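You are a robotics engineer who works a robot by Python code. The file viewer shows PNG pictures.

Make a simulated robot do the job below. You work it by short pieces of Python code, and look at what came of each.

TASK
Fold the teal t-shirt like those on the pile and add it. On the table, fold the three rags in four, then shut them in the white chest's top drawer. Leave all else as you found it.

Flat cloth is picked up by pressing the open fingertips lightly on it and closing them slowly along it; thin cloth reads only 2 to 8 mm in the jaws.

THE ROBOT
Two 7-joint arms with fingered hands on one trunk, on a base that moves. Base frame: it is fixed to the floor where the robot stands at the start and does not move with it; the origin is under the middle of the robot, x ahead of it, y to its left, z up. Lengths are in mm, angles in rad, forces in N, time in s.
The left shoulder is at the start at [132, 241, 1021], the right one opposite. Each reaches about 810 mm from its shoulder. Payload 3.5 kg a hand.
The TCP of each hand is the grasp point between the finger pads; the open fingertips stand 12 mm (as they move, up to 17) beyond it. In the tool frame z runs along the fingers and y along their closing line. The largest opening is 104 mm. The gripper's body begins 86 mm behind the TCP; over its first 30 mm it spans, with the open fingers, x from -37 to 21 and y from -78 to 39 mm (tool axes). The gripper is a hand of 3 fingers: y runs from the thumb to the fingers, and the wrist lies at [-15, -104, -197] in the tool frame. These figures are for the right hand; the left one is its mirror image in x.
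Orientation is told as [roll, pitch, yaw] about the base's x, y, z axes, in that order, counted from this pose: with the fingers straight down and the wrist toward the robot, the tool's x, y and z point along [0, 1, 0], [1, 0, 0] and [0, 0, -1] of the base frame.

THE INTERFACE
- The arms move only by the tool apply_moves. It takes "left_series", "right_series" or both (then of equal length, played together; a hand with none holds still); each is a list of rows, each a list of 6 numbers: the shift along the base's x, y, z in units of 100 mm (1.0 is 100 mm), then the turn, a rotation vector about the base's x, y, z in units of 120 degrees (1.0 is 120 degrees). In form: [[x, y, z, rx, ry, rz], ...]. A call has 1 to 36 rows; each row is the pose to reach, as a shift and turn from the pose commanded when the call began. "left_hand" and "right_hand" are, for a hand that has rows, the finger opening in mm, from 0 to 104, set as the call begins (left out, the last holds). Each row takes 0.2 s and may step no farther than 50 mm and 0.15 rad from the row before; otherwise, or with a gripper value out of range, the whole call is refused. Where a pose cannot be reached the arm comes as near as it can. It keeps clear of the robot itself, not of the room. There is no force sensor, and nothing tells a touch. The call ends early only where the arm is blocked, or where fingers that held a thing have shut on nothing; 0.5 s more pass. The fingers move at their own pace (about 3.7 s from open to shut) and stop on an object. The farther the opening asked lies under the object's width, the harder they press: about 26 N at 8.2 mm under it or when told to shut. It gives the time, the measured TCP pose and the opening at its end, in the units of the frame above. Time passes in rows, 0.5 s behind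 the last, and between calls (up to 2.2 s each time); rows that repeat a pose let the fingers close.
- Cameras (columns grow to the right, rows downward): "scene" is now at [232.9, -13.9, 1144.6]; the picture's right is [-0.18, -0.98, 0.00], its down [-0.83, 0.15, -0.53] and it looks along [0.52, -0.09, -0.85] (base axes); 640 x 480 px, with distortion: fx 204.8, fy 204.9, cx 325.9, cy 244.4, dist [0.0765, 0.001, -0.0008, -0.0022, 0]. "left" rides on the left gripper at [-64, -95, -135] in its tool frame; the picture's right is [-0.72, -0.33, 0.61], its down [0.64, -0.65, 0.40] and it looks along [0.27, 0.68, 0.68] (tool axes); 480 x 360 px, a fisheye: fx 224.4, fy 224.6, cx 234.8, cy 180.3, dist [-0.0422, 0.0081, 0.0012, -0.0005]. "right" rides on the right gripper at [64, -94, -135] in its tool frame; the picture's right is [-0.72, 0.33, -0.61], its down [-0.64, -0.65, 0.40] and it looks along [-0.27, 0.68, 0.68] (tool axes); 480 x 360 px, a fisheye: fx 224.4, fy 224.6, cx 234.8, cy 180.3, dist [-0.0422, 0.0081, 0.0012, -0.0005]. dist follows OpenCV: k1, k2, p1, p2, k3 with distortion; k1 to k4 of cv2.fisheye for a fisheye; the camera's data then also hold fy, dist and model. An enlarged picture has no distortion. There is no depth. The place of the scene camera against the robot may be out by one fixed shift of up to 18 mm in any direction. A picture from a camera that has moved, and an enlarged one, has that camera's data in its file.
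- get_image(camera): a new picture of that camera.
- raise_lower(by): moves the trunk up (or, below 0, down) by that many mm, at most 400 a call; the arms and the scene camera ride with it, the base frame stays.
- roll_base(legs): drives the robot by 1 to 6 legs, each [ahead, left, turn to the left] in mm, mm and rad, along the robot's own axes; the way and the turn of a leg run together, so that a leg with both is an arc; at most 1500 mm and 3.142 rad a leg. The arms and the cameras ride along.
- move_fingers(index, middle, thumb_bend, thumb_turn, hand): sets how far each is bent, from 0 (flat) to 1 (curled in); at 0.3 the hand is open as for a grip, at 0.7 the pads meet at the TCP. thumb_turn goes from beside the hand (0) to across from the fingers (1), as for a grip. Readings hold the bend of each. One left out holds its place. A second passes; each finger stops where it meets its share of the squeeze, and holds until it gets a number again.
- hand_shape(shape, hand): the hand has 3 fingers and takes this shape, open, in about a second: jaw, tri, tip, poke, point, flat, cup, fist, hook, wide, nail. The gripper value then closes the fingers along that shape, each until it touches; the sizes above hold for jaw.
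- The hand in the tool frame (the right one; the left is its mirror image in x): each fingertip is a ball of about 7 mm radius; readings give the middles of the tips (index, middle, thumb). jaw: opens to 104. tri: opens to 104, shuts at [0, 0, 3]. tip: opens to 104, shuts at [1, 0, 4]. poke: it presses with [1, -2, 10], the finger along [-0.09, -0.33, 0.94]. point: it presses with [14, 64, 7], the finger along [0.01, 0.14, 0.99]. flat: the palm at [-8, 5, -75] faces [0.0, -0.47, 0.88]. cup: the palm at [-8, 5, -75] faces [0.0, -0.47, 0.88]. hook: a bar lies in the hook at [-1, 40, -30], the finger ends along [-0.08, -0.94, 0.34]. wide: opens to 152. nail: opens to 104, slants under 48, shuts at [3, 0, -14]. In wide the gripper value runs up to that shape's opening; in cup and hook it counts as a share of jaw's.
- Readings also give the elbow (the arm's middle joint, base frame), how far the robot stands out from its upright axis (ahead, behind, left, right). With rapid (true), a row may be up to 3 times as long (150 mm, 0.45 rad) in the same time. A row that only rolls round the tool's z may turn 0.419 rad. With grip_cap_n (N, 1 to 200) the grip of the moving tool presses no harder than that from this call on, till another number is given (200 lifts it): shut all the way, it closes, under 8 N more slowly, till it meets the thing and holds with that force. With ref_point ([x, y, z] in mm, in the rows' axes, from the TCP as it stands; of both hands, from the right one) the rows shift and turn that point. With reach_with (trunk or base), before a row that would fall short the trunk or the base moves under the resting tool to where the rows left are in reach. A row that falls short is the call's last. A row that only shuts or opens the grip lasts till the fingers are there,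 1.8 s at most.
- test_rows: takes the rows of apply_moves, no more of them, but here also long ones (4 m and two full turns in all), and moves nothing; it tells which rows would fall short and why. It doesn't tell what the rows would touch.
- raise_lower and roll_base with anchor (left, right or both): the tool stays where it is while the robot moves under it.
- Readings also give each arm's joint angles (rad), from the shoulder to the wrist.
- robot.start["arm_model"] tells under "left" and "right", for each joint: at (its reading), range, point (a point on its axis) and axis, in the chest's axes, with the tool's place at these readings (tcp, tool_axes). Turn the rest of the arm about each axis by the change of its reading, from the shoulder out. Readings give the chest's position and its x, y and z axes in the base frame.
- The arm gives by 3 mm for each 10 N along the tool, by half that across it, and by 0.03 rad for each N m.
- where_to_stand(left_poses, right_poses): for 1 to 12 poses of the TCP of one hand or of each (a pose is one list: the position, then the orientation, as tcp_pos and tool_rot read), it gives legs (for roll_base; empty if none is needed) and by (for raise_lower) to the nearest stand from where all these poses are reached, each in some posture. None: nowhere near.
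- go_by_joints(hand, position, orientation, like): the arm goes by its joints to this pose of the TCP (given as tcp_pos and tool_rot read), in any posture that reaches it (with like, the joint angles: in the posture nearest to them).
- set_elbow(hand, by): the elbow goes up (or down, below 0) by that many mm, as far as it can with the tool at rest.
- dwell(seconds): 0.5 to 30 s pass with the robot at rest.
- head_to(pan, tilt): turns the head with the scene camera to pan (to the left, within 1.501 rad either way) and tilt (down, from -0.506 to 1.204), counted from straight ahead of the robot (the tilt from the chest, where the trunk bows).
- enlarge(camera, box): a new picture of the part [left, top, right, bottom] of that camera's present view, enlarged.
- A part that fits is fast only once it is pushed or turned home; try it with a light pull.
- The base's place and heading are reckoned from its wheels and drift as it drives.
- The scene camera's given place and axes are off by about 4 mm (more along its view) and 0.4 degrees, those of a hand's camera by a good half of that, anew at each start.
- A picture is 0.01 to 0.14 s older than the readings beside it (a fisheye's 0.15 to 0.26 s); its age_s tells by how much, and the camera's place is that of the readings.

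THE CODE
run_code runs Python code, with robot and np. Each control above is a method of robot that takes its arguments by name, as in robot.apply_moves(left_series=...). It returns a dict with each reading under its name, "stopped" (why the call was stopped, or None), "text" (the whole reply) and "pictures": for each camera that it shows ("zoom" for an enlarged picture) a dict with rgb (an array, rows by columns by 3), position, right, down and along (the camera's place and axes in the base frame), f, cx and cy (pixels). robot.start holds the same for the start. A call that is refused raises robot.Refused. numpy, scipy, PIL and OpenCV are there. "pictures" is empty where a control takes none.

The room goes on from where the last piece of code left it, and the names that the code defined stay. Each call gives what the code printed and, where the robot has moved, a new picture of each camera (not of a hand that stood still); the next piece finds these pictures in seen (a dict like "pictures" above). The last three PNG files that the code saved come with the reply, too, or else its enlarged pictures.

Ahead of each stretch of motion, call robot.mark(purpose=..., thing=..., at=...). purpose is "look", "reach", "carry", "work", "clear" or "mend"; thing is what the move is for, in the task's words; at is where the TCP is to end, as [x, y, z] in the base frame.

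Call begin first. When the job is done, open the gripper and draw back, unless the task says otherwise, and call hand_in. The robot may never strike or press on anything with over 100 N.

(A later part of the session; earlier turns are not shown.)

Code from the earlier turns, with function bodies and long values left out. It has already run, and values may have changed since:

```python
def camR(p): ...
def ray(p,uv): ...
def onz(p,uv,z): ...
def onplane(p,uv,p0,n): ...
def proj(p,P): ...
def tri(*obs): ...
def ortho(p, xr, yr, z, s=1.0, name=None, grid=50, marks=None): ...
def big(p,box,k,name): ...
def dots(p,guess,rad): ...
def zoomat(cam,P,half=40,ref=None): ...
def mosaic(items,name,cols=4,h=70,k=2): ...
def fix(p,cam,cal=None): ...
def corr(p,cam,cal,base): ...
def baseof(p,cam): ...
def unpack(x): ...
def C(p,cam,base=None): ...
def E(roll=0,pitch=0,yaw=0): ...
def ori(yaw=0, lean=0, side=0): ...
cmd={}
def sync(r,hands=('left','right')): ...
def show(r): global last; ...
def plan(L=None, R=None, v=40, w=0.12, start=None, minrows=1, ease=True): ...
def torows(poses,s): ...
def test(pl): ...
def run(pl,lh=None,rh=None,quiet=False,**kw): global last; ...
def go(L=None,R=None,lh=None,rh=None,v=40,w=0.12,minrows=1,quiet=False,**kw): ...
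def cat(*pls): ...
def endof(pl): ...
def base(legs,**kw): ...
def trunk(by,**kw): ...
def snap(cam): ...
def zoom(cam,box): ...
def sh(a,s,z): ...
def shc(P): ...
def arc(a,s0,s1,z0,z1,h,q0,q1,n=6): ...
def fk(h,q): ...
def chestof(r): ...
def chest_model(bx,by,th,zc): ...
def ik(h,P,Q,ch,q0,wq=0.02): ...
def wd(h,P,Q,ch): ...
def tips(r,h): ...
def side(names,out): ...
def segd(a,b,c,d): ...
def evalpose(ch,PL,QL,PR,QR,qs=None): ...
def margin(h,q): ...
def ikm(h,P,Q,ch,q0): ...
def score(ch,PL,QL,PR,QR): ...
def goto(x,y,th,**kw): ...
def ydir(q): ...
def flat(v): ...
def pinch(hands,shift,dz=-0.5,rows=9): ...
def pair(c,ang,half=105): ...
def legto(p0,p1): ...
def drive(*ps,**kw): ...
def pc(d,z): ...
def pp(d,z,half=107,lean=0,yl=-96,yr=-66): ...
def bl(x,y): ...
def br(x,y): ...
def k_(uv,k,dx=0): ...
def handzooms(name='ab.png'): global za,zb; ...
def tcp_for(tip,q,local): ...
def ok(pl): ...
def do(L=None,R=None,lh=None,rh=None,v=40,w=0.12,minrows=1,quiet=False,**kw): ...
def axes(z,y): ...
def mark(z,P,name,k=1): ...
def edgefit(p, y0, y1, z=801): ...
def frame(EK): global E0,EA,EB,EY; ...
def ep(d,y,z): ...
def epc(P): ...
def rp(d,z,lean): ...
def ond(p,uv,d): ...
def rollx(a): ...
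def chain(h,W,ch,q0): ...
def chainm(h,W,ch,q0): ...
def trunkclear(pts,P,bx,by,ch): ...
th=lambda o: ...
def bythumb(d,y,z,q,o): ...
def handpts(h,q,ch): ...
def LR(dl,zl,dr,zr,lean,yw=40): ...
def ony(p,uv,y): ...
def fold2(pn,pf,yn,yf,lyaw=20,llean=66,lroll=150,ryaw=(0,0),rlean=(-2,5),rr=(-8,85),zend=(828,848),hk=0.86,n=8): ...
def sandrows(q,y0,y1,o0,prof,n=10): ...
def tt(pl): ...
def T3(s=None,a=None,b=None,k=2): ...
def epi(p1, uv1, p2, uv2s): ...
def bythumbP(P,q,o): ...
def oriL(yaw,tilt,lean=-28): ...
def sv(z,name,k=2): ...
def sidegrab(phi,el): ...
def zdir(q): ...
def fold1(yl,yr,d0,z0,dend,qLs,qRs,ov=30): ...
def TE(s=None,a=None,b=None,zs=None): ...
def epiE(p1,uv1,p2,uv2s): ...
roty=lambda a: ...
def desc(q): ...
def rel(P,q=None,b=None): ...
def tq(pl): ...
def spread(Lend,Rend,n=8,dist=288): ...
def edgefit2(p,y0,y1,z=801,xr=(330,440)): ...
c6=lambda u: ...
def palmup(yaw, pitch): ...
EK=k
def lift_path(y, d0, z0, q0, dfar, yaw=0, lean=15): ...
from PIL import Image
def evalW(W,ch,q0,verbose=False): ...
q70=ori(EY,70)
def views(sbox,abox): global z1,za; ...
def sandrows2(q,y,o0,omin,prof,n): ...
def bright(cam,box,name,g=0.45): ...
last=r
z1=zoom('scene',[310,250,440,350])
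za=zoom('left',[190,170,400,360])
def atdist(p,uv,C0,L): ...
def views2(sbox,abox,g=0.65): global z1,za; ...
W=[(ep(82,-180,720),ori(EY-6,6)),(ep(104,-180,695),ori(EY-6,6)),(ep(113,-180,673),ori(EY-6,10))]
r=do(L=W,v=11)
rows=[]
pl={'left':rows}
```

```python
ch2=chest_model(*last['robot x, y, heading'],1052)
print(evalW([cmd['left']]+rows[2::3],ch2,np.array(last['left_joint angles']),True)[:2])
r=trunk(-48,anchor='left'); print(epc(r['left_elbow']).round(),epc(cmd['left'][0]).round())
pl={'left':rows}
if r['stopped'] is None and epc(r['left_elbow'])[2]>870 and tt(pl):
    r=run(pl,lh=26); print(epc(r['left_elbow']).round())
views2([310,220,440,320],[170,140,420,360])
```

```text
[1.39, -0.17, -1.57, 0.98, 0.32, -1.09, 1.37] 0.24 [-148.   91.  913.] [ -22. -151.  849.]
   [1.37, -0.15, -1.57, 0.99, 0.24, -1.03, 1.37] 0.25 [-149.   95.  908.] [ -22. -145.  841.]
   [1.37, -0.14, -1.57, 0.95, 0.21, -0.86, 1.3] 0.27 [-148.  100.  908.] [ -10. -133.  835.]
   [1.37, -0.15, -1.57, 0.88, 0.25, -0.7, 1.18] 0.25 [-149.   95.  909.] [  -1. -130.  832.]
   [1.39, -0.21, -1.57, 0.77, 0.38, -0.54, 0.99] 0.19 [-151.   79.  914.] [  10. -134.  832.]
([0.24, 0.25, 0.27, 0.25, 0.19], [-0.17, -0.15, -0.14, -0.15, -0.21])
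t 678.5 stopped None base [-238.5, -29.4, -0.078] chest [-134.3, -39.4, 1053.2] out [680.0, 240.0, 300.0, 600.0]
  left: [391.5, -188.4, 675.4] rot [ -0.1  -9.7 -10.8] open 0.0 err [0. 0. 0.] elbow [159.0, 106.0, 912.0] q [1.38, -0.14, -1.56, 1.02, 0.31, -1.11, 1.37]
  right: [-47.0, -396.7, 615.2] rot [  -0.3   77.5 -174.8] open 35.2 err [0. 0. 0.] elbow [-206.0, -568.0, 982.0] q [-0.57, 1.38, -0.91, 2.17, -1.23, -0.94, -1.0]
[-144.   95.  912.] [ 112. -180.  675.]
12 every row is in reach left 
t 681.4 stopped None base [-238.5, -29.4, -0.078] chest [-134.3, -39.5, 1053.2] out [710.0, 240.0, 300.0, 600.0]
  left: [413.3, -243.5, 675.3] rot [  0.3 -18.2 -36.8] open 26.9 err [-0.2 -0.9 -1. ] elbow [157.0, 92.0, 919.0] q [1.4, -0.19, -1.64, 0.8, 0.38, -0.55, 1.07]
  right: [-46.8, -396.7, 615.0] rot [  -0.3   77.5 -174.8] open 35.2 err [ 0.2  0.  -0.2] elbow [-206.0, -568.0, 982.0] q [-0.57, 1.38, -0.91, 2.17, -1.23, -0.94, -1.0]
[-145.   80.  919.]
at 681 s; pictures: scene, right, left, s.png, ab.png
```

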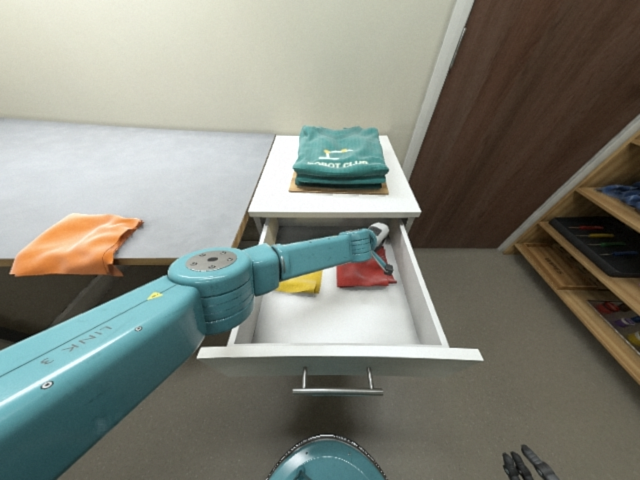

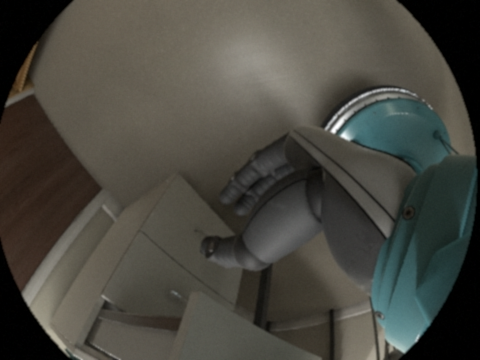

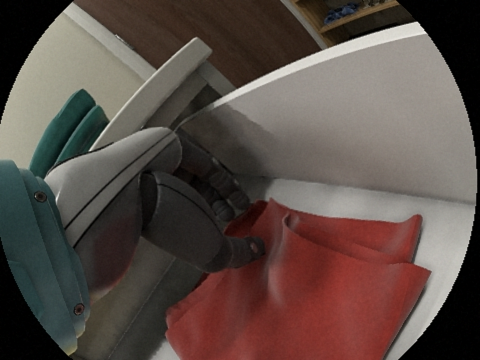

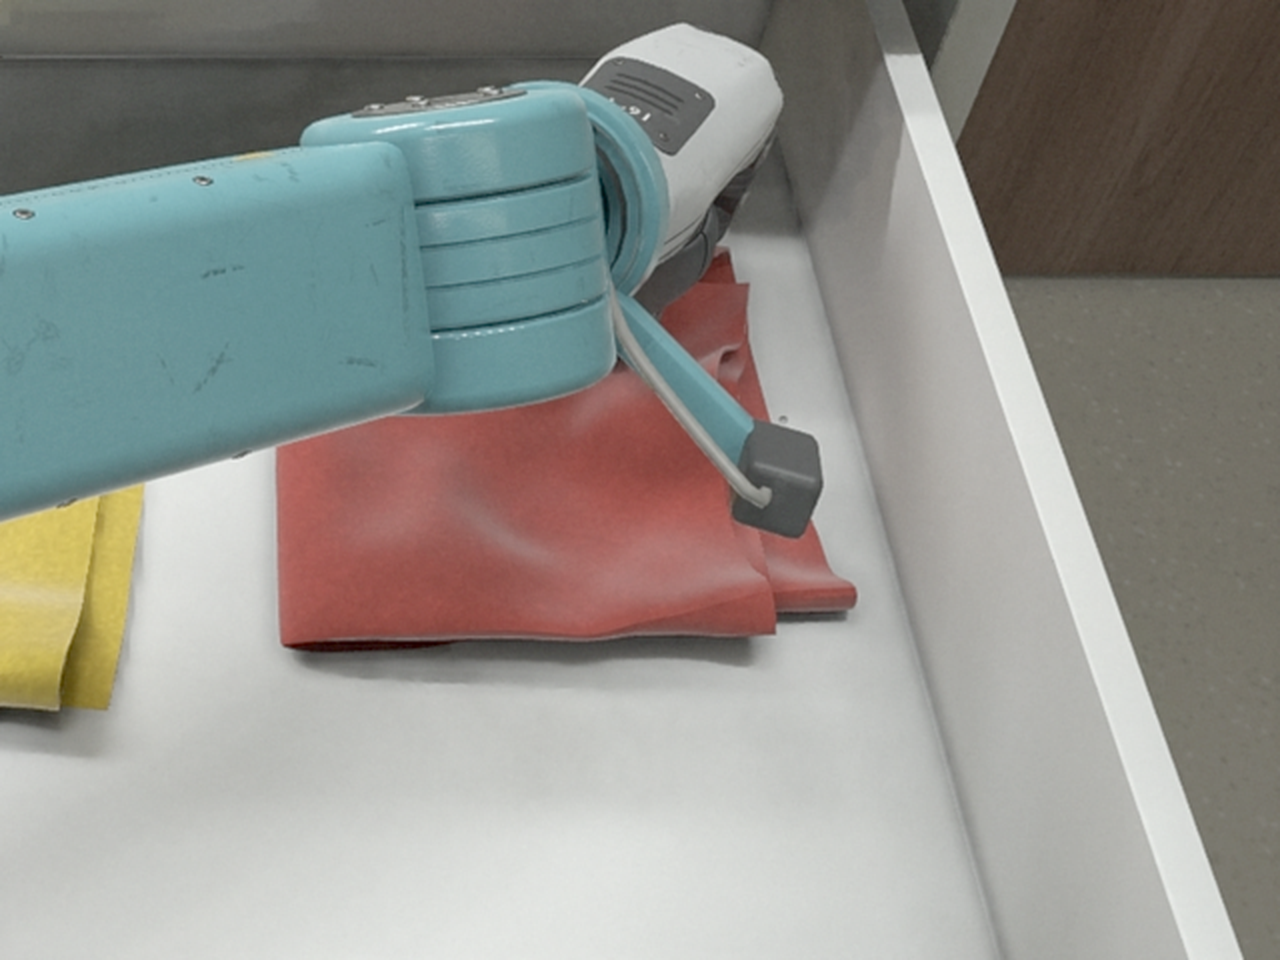

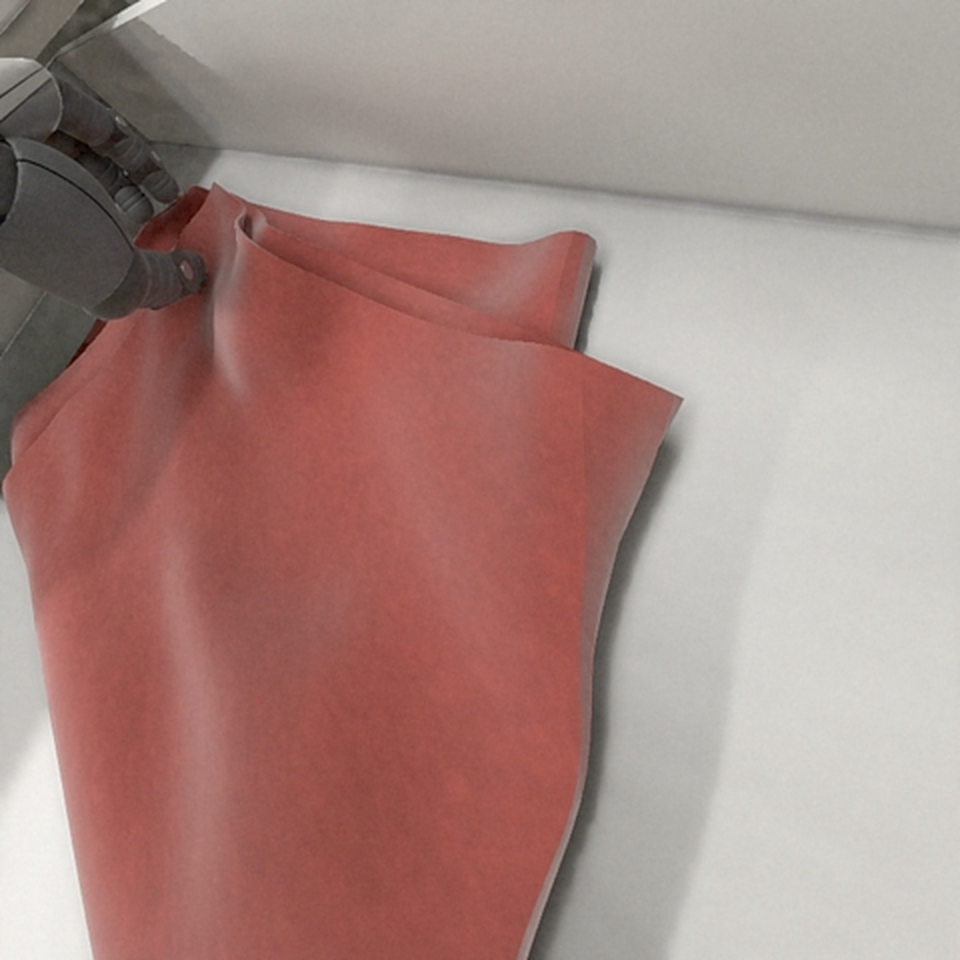

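```python
robot.mark(purpose='clear',thing='red rag',at=ep(90,-190,770).round().tolist())
W=[(ep(130,-228,700),ori(EY-32,19)),(ep(90,-190,770),ori(EY-25,20))]
r=do(L=W,v=25); print(epc(r['left_elbow']).round())
views2([310,220,440,320],[170,140,420,360])
```

```text
t 683.0 stopped None base [-238.5, -29.4, -0.078] chest [-134.2, -39.5, 1053.1] out [670.0, 240.0, 300.0, 600.0]
  left: [368.7, -197.0, 769.6] rot [  0.  -20.1 -29.8] open 26.9 err [-0.2 -0.3 -0.4] elbow [187.0, 174.0, 940.0] q [1.49, 0.09, -1.56, 1.51, 0.28, -1.06, 1.26]
  right: [-46.8, -396.8, 614.9] rot [  -0.3   77.5 -174.8] open 35.2 err [ 0.2 -0.1 -0.3] elbow [-206.0, -568.0, 982.0] q [-0.57, 1.38, -0.91, 2.17, -1.23, -0.94, -1.0]
[-122.  165.  940.]
at 683 s; pictures: scene, left, s.png, ab.png
```

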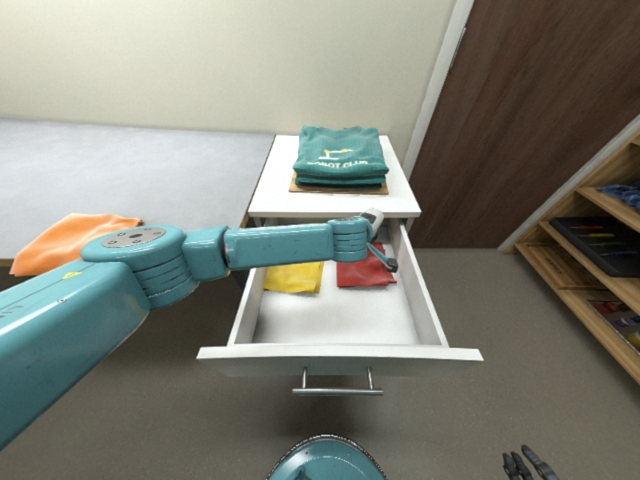

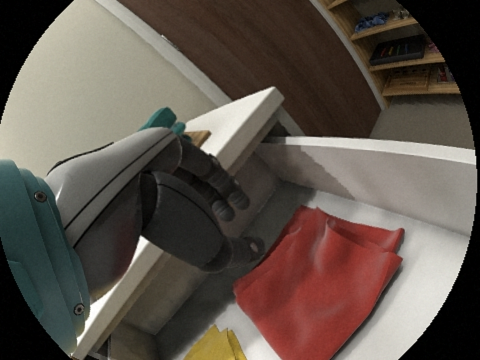

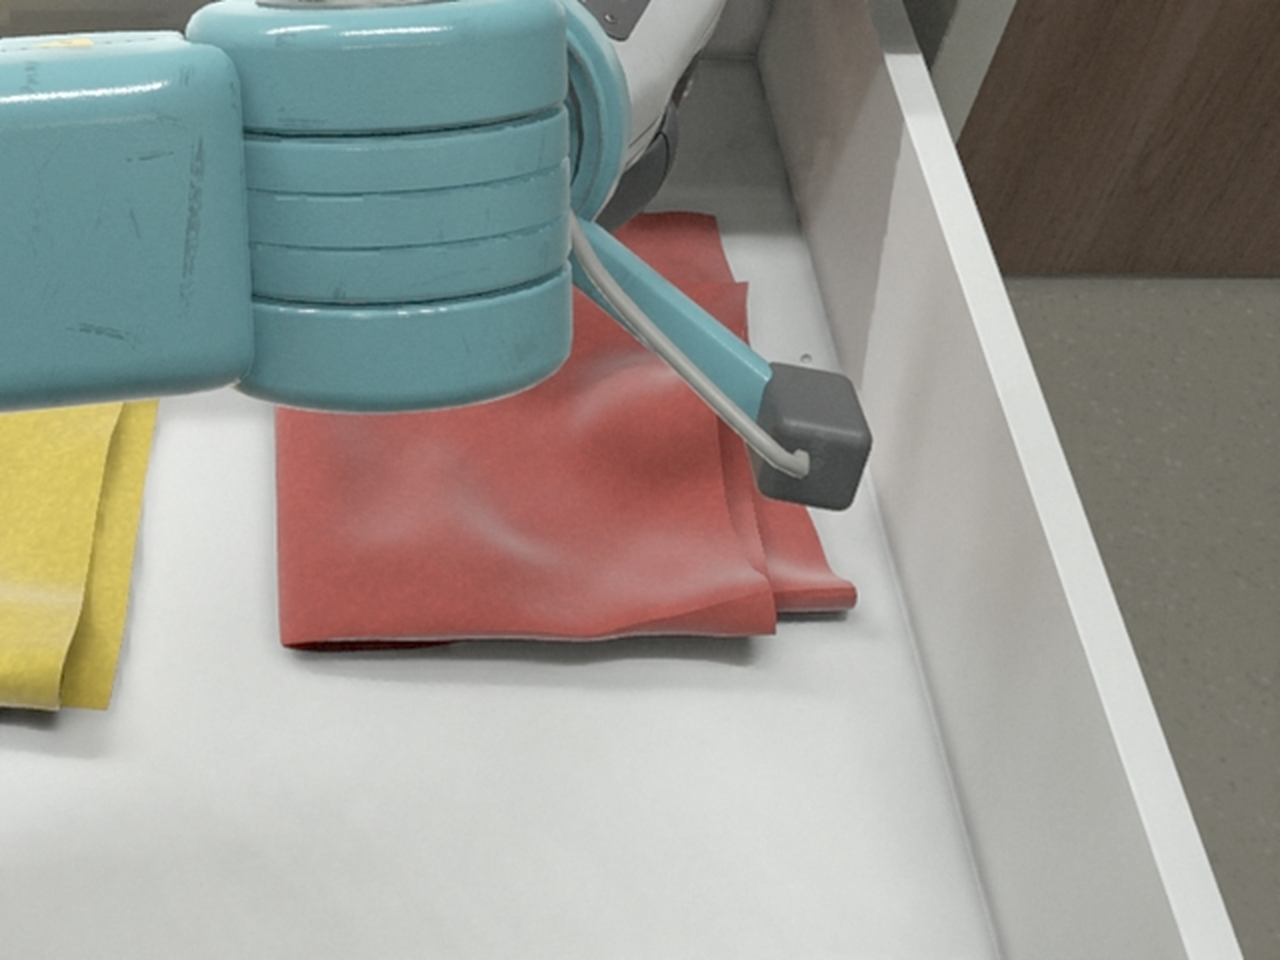

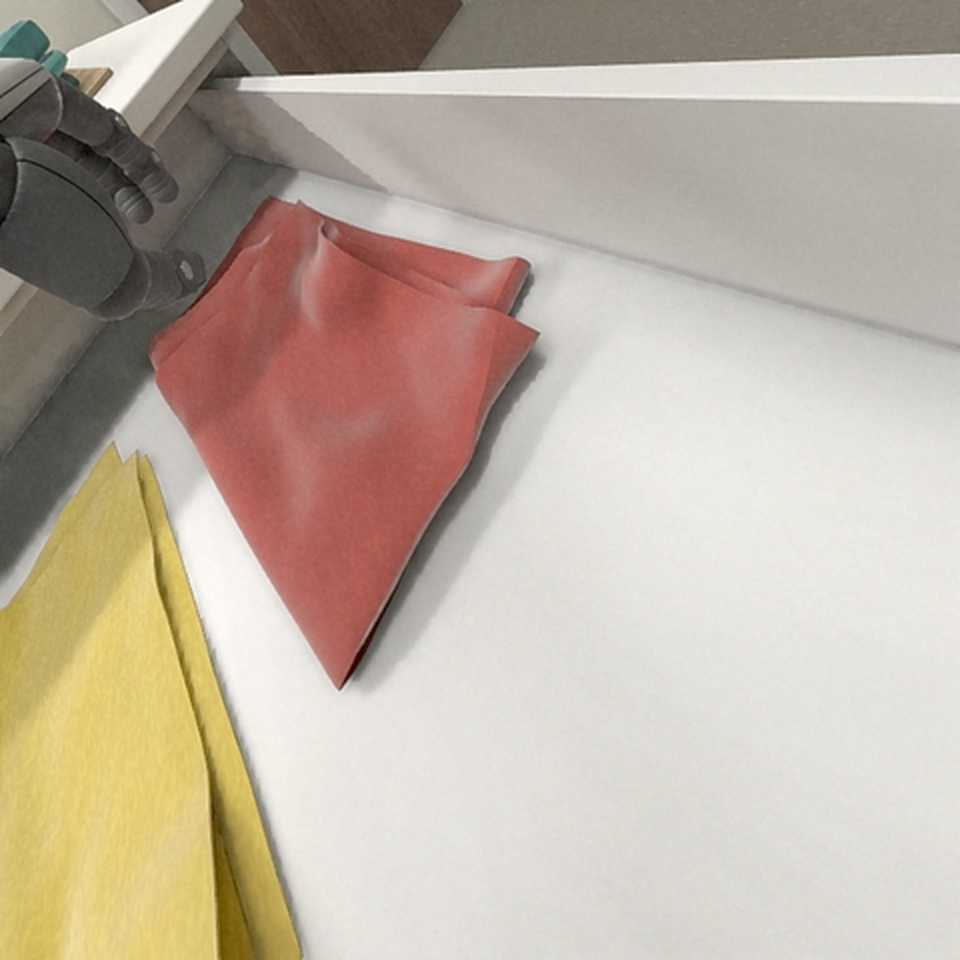

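```python
zb=bright('left',[225,190,365,310],'ab.png',0.6)
im=ortho(snap('left'),(250,480),(-310,-70),655,s=3.5,name='b.png',grid=50)
```

```text
at 683 s; pictures: ab.png, b.png
```

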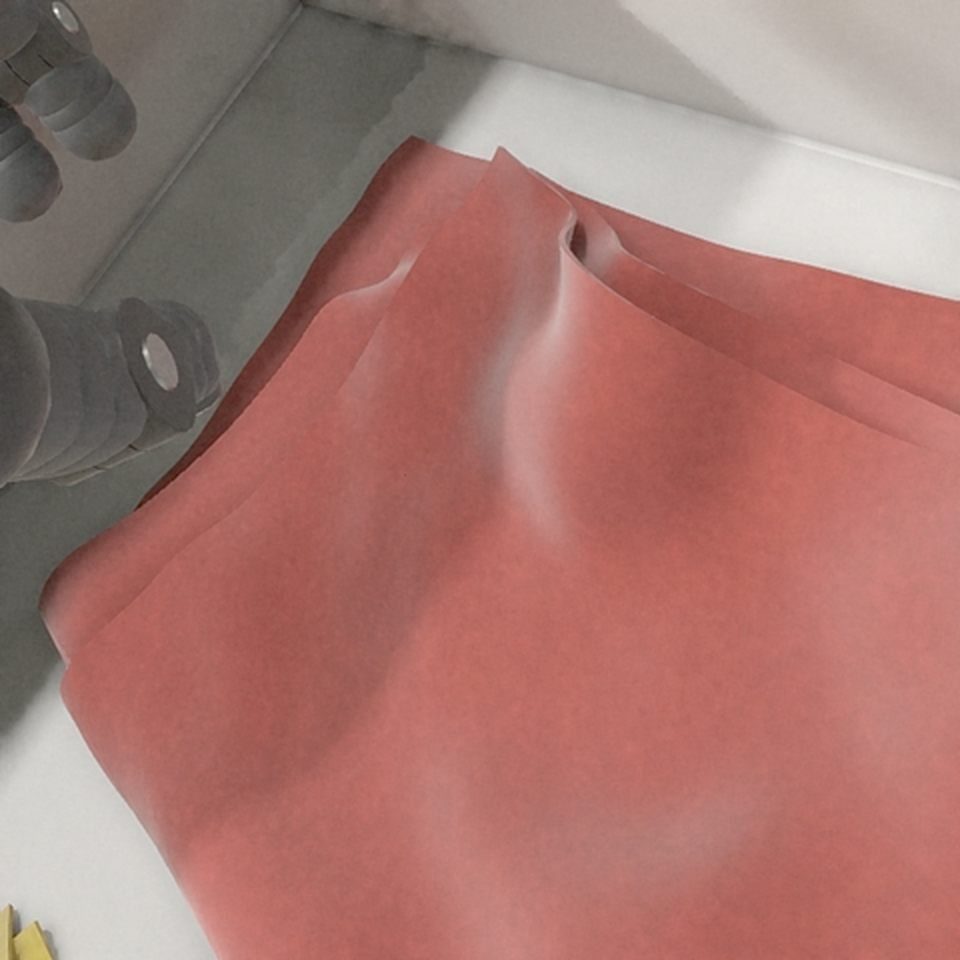

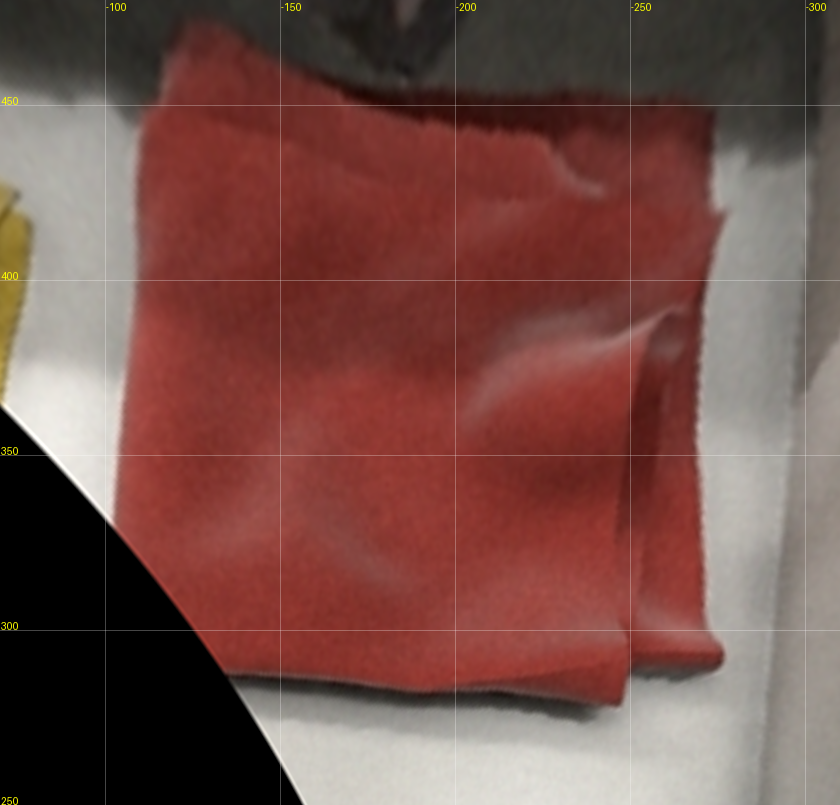

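```python
TE((748,283),(300,201)); TE((715,214),(271,197)); TE((856,597),(528,265)); TE((776,633),(540,334)); TE((282,645),(339,690))
zb=bright('left',[275,200,345,260],'ab.png',0.6)
zs=zoom('scene',[362,236,398,272])
im=(255*(zs['rgb']/255.)**0.7).astype(np.uint8); Image.fromarray(im).resize((1280,960),Image.LANCZOS).save('s.png')
print(epc(np.array(za['position'])).round())
```

```text
[ 149.6 -266.1  651.4] [0.8 0.8]
[ 199.1 -267.3  631.8] [1. 1.]
[  12.9 -267.2  671.7] [1. 1.]
[  -0.8 -241.2  675.2] [0.1 0.1]
[   5.3 -101.   656. ] [0.9 0.9]
[ -58. -190.  863.]
at 683 s; pictures: ab.png, s.png
```

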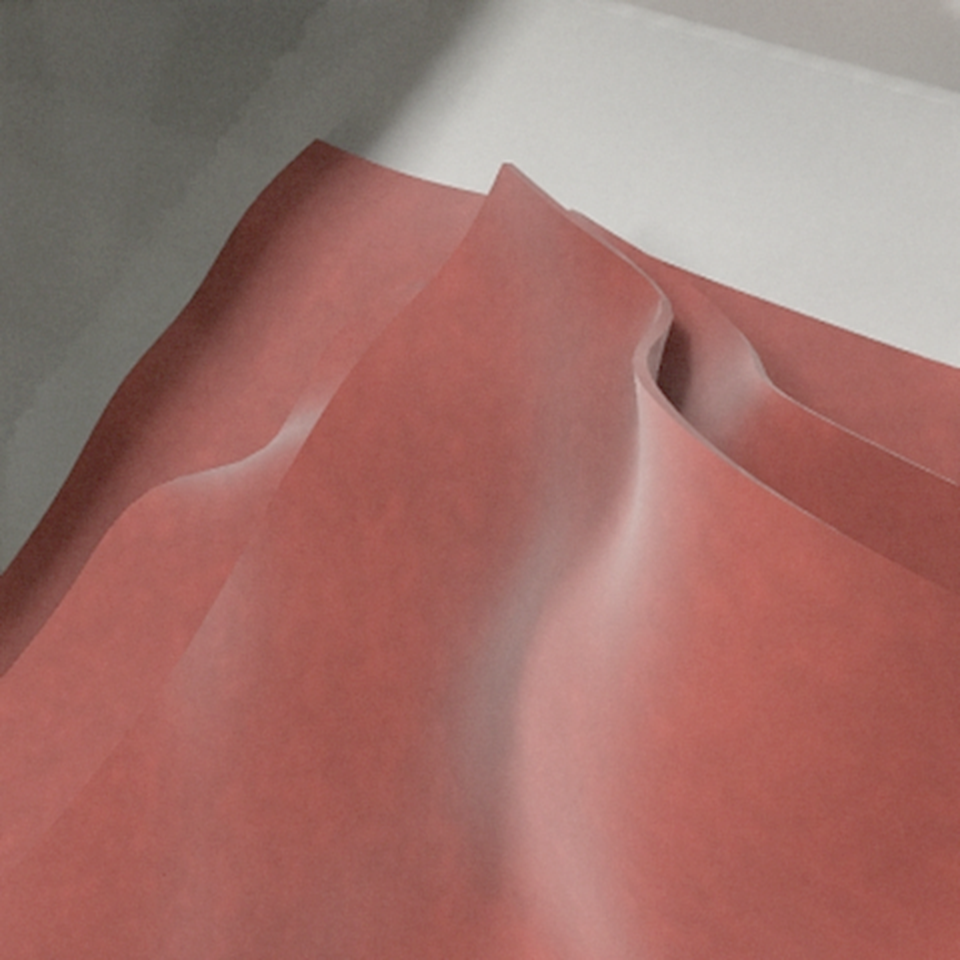

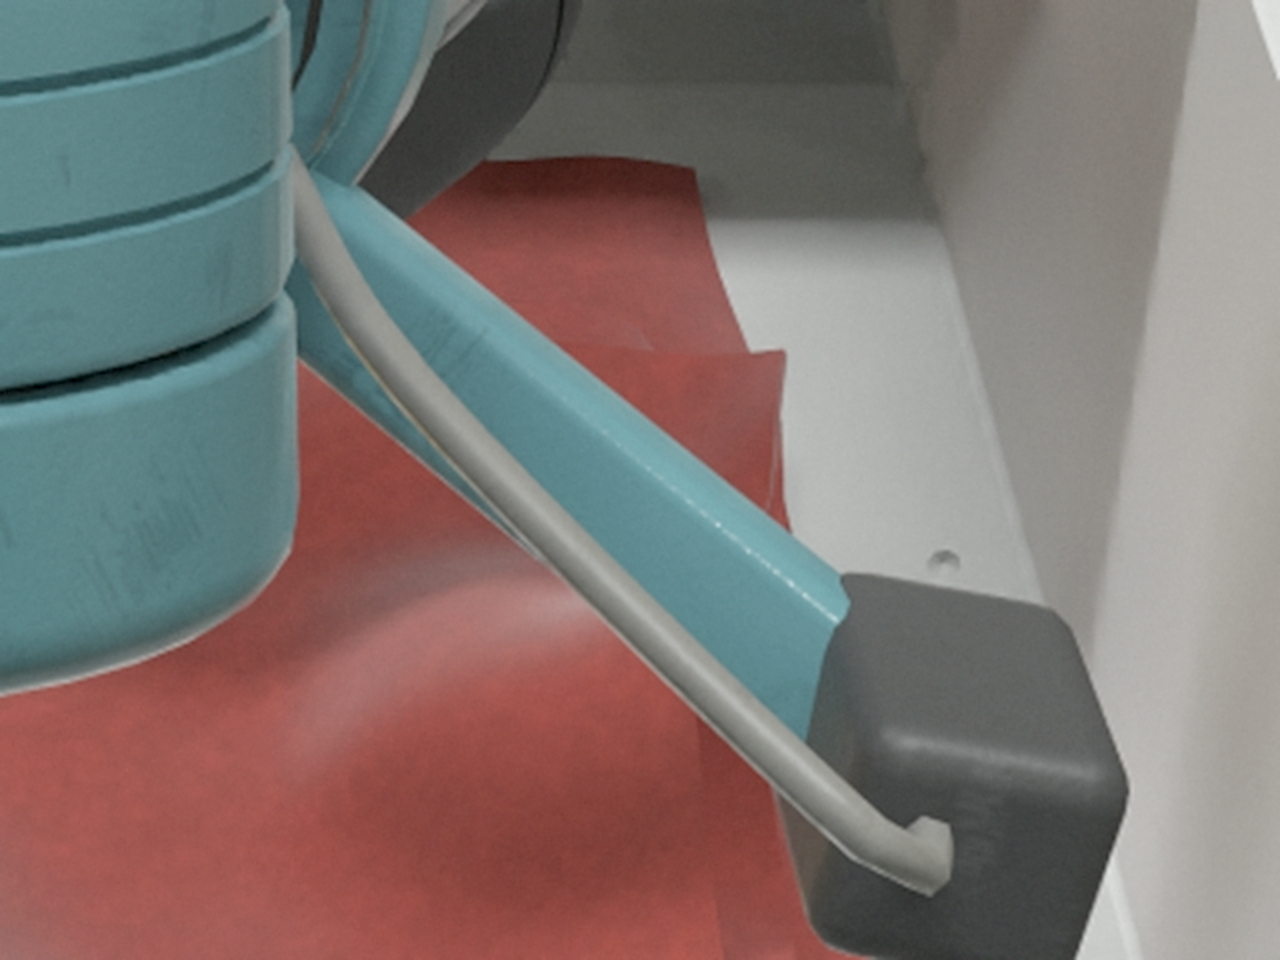

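```python
bx,by,bt=last['robot x, y, heading']
q0=np.array(last['left_joint angles'])
for dy in [130,160,190]:
    b=np.array([bx,by,0])+dy*EB
    for zc in [1120,1140]:
        ch_=chest_model(b[0],b[1],bt,zc)
        W=[(ep(0,250,880),ori(EY,40)),bythumb(-60,470,737,q70,90),bythumb(-4,470,815,q70,0),(ep(38,465,906),ori(EY,55)),(ep(80,440,985),ori(EY,38)),(ep(0,200,980),ori(EY-50,20)),
           (ep(-78,30,930),ori(EY-90,14)),(ep(-78,30,805),ori(EY-90,14)),(ep(-78,-70,733),ori(EY-90,14)),(ep(-78,-125,672),ori(EY-90,12)),(ep(-115,-160,675),ori(EY-100,16))]
        o=chainm('left',W,ch_,q0)
        print(dy,zc,[round(float(x[1]),2) for x in o],[round(float(x[0][1]),2) for x in o],[int(x[2][3][2]) for x in o],[round(wd('left',p,q,ch_)) for p,q in W[-4:]])
```

```text
130 1120 [0.16, 0.28, 0.32, 0.51, 0.47, 0.43, 0.65, 0.77, 0.59, 0.32, 0.21] [0.96, 1.22, 1.24, 1.47, 1.39, 1.03, 0.55, 0.53, 0.18, -0.08, -0.19] [1039, 994, 1000, 1072, 1077, 1057, 1053, 984, 946, 939, 937] [417, 484, 540, 552]
130 1140 [0.23, 0.24, 0.28, 0.58, 0.51, 0.46, 0.69, 0.84, 0.55, 0.26, 0.14] [0.94, 1.15, 1.17, 1.4, 1.36, 1.02, 0.53, 0.5, 0.15, -0.14, -0.26] [1043, 997, 1004, 1076, 1090, 1072, 1047, 987, 953, 956, 957] [432, 499, 556, 568]
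160 1120 [0.18, 0.38, 0.42, 0.44, 0.41, 0.42, 0.69, 0.82, 0.49, 0.19, 0.07] [0.86, 1.18, 1.2, 1.42, 1.33, 0.94, 0.45, 0.43, 0.09, -0.21, -0.34] [1014, 987, 992, 1060, 1069, 1051, 1041, 976, 953, 944, 947] [427, 498, 556, 570]
160 1140 [0.25, 0.34, 0.38, 0.52, 0.46, 0.46, 0.74, 0.81, 0.46, 0.11, -0.05] [0.84, 1.11, 1.14, 1.36, 1.3, 0.94, 0.44, 0.41, 0.06, -0.29, -0.4] [1026, 990, 996, 1065, 1082, 1068, 1050, 984, 970, 964, 967] [441, 513, 572, 585]
190 1120 [0.21, 0.47, 0.51, 0.39, 0.37, 0.42, 0.75, 0.75, 0.39, 0.03, -0.12] [0.74, 1.14, 1.17, 1.37, 1.28, 0.89, 0.37, 0.35, -0.01, -0.37, -0.4] [967, 978, 992, 1056, 1073, 1072, 1059, 991, 963, 955, 950] [438, 514, 574, 588]
190 1140 [0.28, 0.43, 0.48, 0.47, 0.42, 0.46, 0.76, 0.73, 0.36, -0.08, -0.22] [0.74, 1.07, 1.1, 1.3, 1.24, 0.86, 0.35, 0.32, -0.05, -0.4, -0.4] [999, 981, 989, 1054, 1073, 1068, 1056, 986, 977, 971, 963] [452, 529, 589, 603]
at 683 s; pictures: none, as the robot has not moved
```

```python
robot.mark(purpose='reach',thing='orange rag',at=ep(-60,470,790).round().tolist())
r=trunk(78); print(epc(r['left_elbow']).round())
if r['stopped'] is None:
    r=base([[0,130,0]])
p=snap('scene')
pts=edgefit2(p,190,700,801,(270,400)); print(np.c_[pts[:,0],pts[:,1]-np.polyval(EK,pts[:,0])][::6].round(1).tolist())
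print(epc(cmd['left'][0]).round(),epc(cmd['right'][0]).round())
```

```text
t 684.5 stopped None base [-238.4, -29.4, -0.078] chest [-164.4, -37.0, 1131.0] out [670.0, 240.0, 300.0, 600.0]
  left: [369.3, -197.2, 845.2] rot [ -0.2 -19.9 -29.9] open 26.9 err [0. 0. 0.] elbow [93.0, 132.0, 930.0] q [0.99, -0.09, -0.93, 1.36, 0.05, -1.05, 0.63]
  right: [-46.3, -396.8, 692.3] rot [  -0.4   77.4 -175. ] open 35.2 err [0. 0. 0.] elbow [-229.0, -567.0, 1060.0] q [-0.58, 1.39, -0.88, 2.19, -1.12, -0.88, -1.06]
[-212.  115.  930.]
t 686.0 stopped None base [-229.2, 96.7, -0.084] chest [-154.8, 92.4, 1131.1] out [670.0, 240.0, 300.0, 600.0]
  left: [378.7, -69.5, 846.9] rot [ -0.2 -20.  -30. ] open 26.9 err [0. 0. 0.] elbow [104.0, 260.0, 930.0] q [0.99, -0.09, -0.94, 1.36, 0.05, -1.05, 0.63]
  right: [-37.5, -267.9, 693.0] rot [  -0.2   77.5 -174.9] open 35.2 err [0. 0. 0.] elbow [-220.0, -438.0, 1060.0] q [-0.58, 1.39, -0.88, 2.19, -1.12, -0.88, -1.06]
[[697.5, 4.3], [667.5, 3.7], [637.5, 3.7], [607.5, 3.2], [577.5, 4.1], [547.5, -35.9], [517.5, 12.0], [487.5, -35.5], [457.5, -36.1], [427.5, -38.1], [397.5, -39.2], [367.5, 3.8], [337.5, 3.2], [307.5, 3.2], [277.5, 3.1], [247.5, 3.1], [217.5, 6.0]]
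[ 89. -62. 847.] [-309. -294.  693.]
at 686 s; pictures: scene, right, left
```

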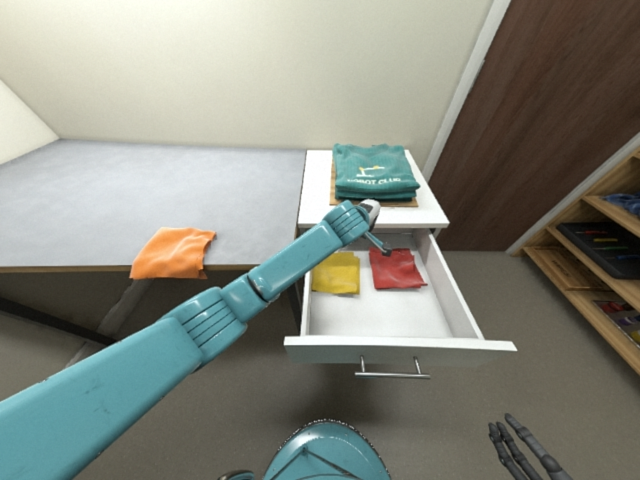

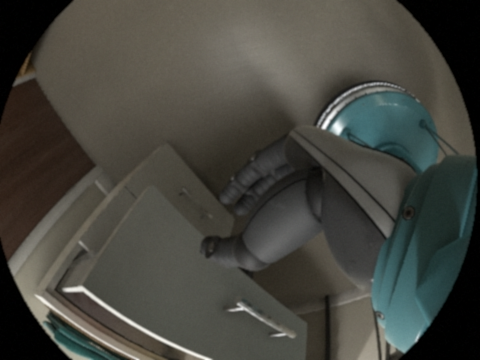

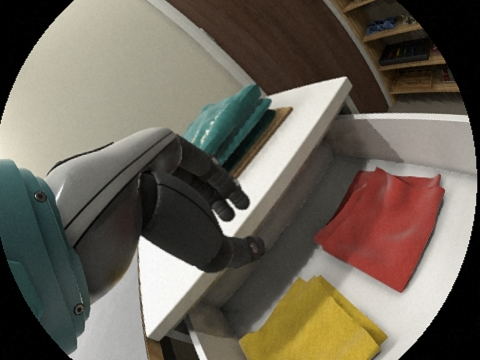

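```python
z1=zoom('scene',[115,215,245,305]); Image.fromarray(z1['rgb']).resize((1280,960),Image.LANCZOS).save('s.png')
pts=edgefit2(z1,300,640,801,(300,400)); e=np.array([epc([x,y,801]) for y,x in pts]); print(e[::4,[1,0]].round(1).tolist())
z2=zoom('scene',[275,220,525,400]); Image.fromarray(z2['rgb']).resize((1280,960),Image.LANCZOS).save('b.png')
```

```text
[[643.9, 52.5], [622.3, 33.2], [599.7, 2.5], [579.6, 2.1], [559.5, 2.2], [536.3, -36.0], [516.3, -35.9], [500.6, 18.1], [480.5, 17.2], [462.9, 47.2], [444.3, 64.8], [420.8, 23.1], [400.5, 20.7], [378.8, 0.9], [358.8, 1.1], [338.7, 0.7], [318.6, 0.8]]
at 686 s; pictures: s.png, b.png
```

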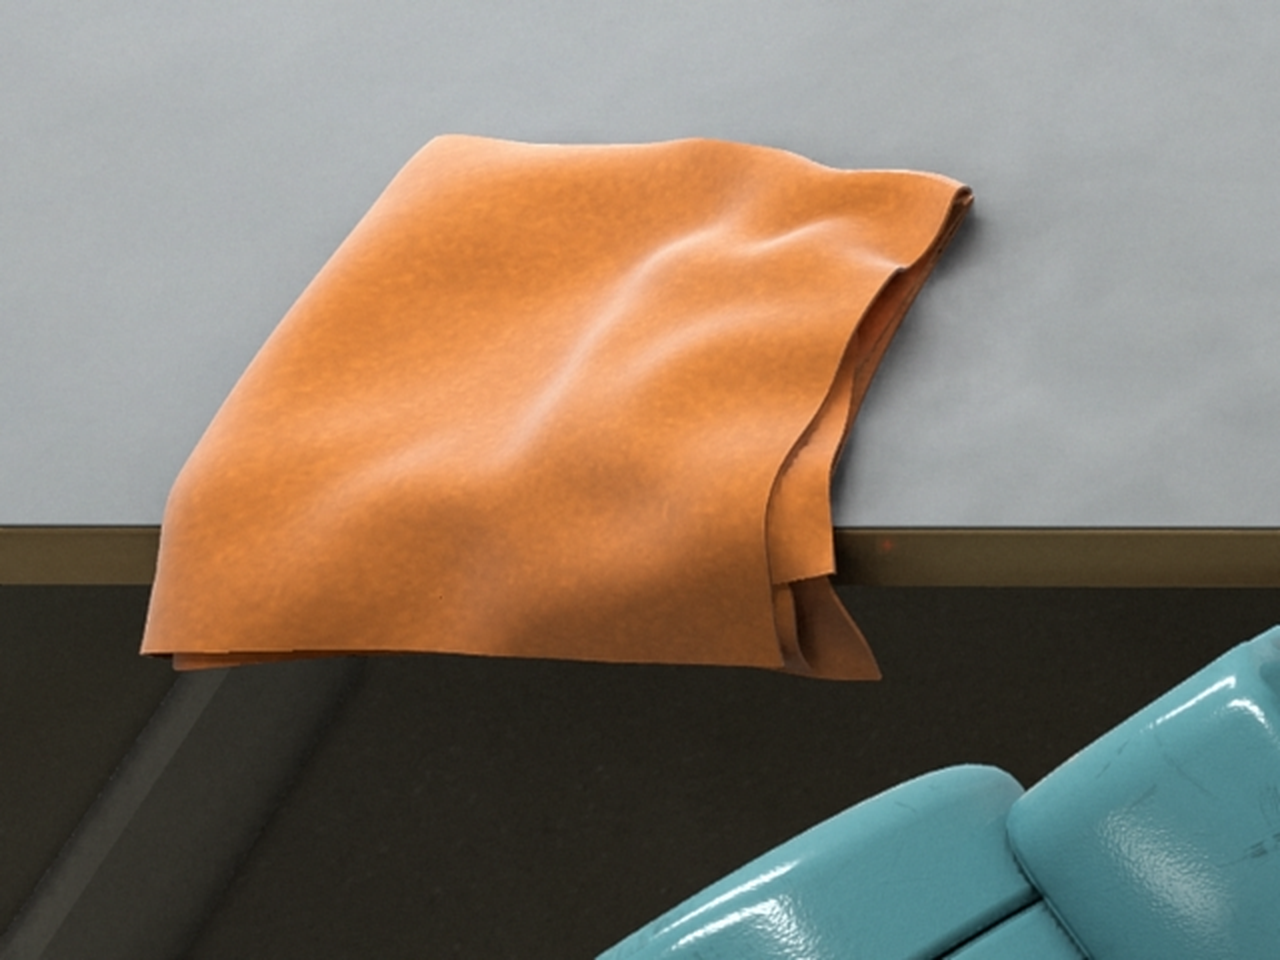

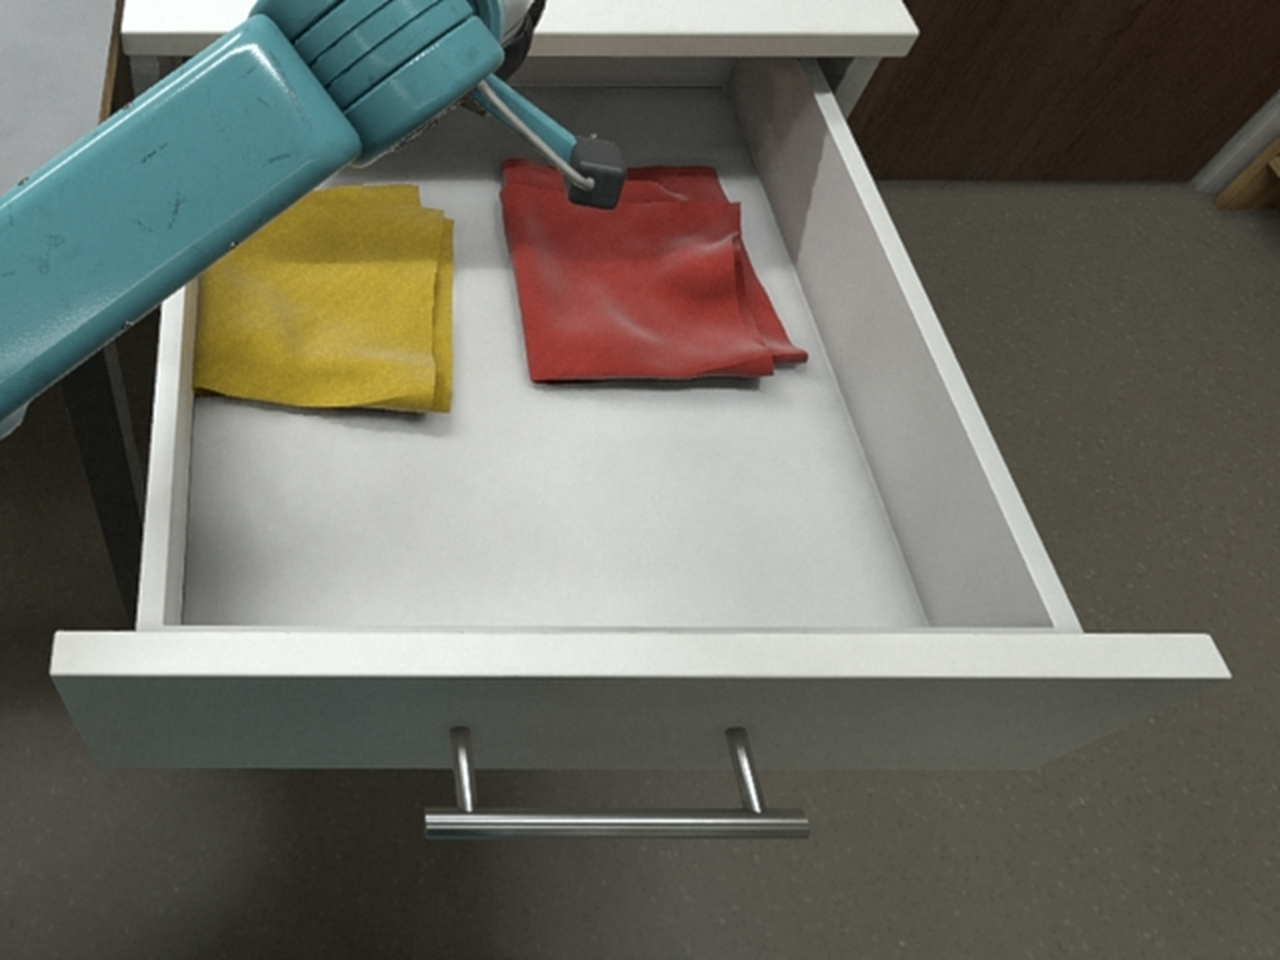

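```python
pre=bythumb(-68,474,738,q70,90)
W=[(ep(20,120,885),ori(EY-8,30)),(ep(-30,320,885),ori(EY,48)),(ep(-62,455,850),ori(EY,63)),pre]
print(evalW(W,chestof(last),np.array(last['left_joint angles']),True)[:2])
r=do(L=W,v=[42,42,38,24],lh=90); print(epc(r['left_elbow']).round())
views2([115,215,245,305],[170,140,390,340],0.75)
```

```text
[0.6, 0.29, -0.76, 2.15, -0.25, -1.32, 0.72] 0.36 [-301.  361.  863.] [-165.  161. 1004.]
   [-0.09, 0.77, -0.25, 2.38, -0.58, -0.75, 1.17] 0.13 [-470.  500.  906.] [-247.  335.  939.]
   [-0.43, 1.2, -0.23, 2.0, -1.59, -0.95, 2.54] 0.46 [-480.  575. 1018.] [-285.  470.  846.]
   [-0.08, 1.04, -0.59, 1.59, -1.86, -1.11, 2.8] 0.2 [-457.  549.  961.] [-274.  489.  758.]
([0.36, 0.13, 0.46, 0.2], [0.29, 0.77, 1.2, 1.04])
t 690.0 stopped None base [-229.1, 97.2, -0.084] chest [-154.9, 92.5, 1131.5] out [500.0, 240.0, 550.0, 600.0]
  left: [281.0, 476.3, 788.4] rot [  0.1 -70.1  -5. ] open 90.9 err [ 0.2 -0.4 -0.4] elbow [-138.0, 570.0, 944.0] q [-0.17, 0.94, -0.39, 1.59, -2.01, -1.0, 2.86]
  right: [-37.5, -267.7, 693.0] rot [  -0.3   77.5 -175. ] open 35.2 err [0.  0.2 0. ] elbow [-220.0, -437.0, 1061.0] q [-0.58, 1.39, -0.88, 2.19, -1.12, -0.88, -1.06]
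[-478.  533.  944.]
at 690 s; pictures: scene, left, s.png, ab.png
```

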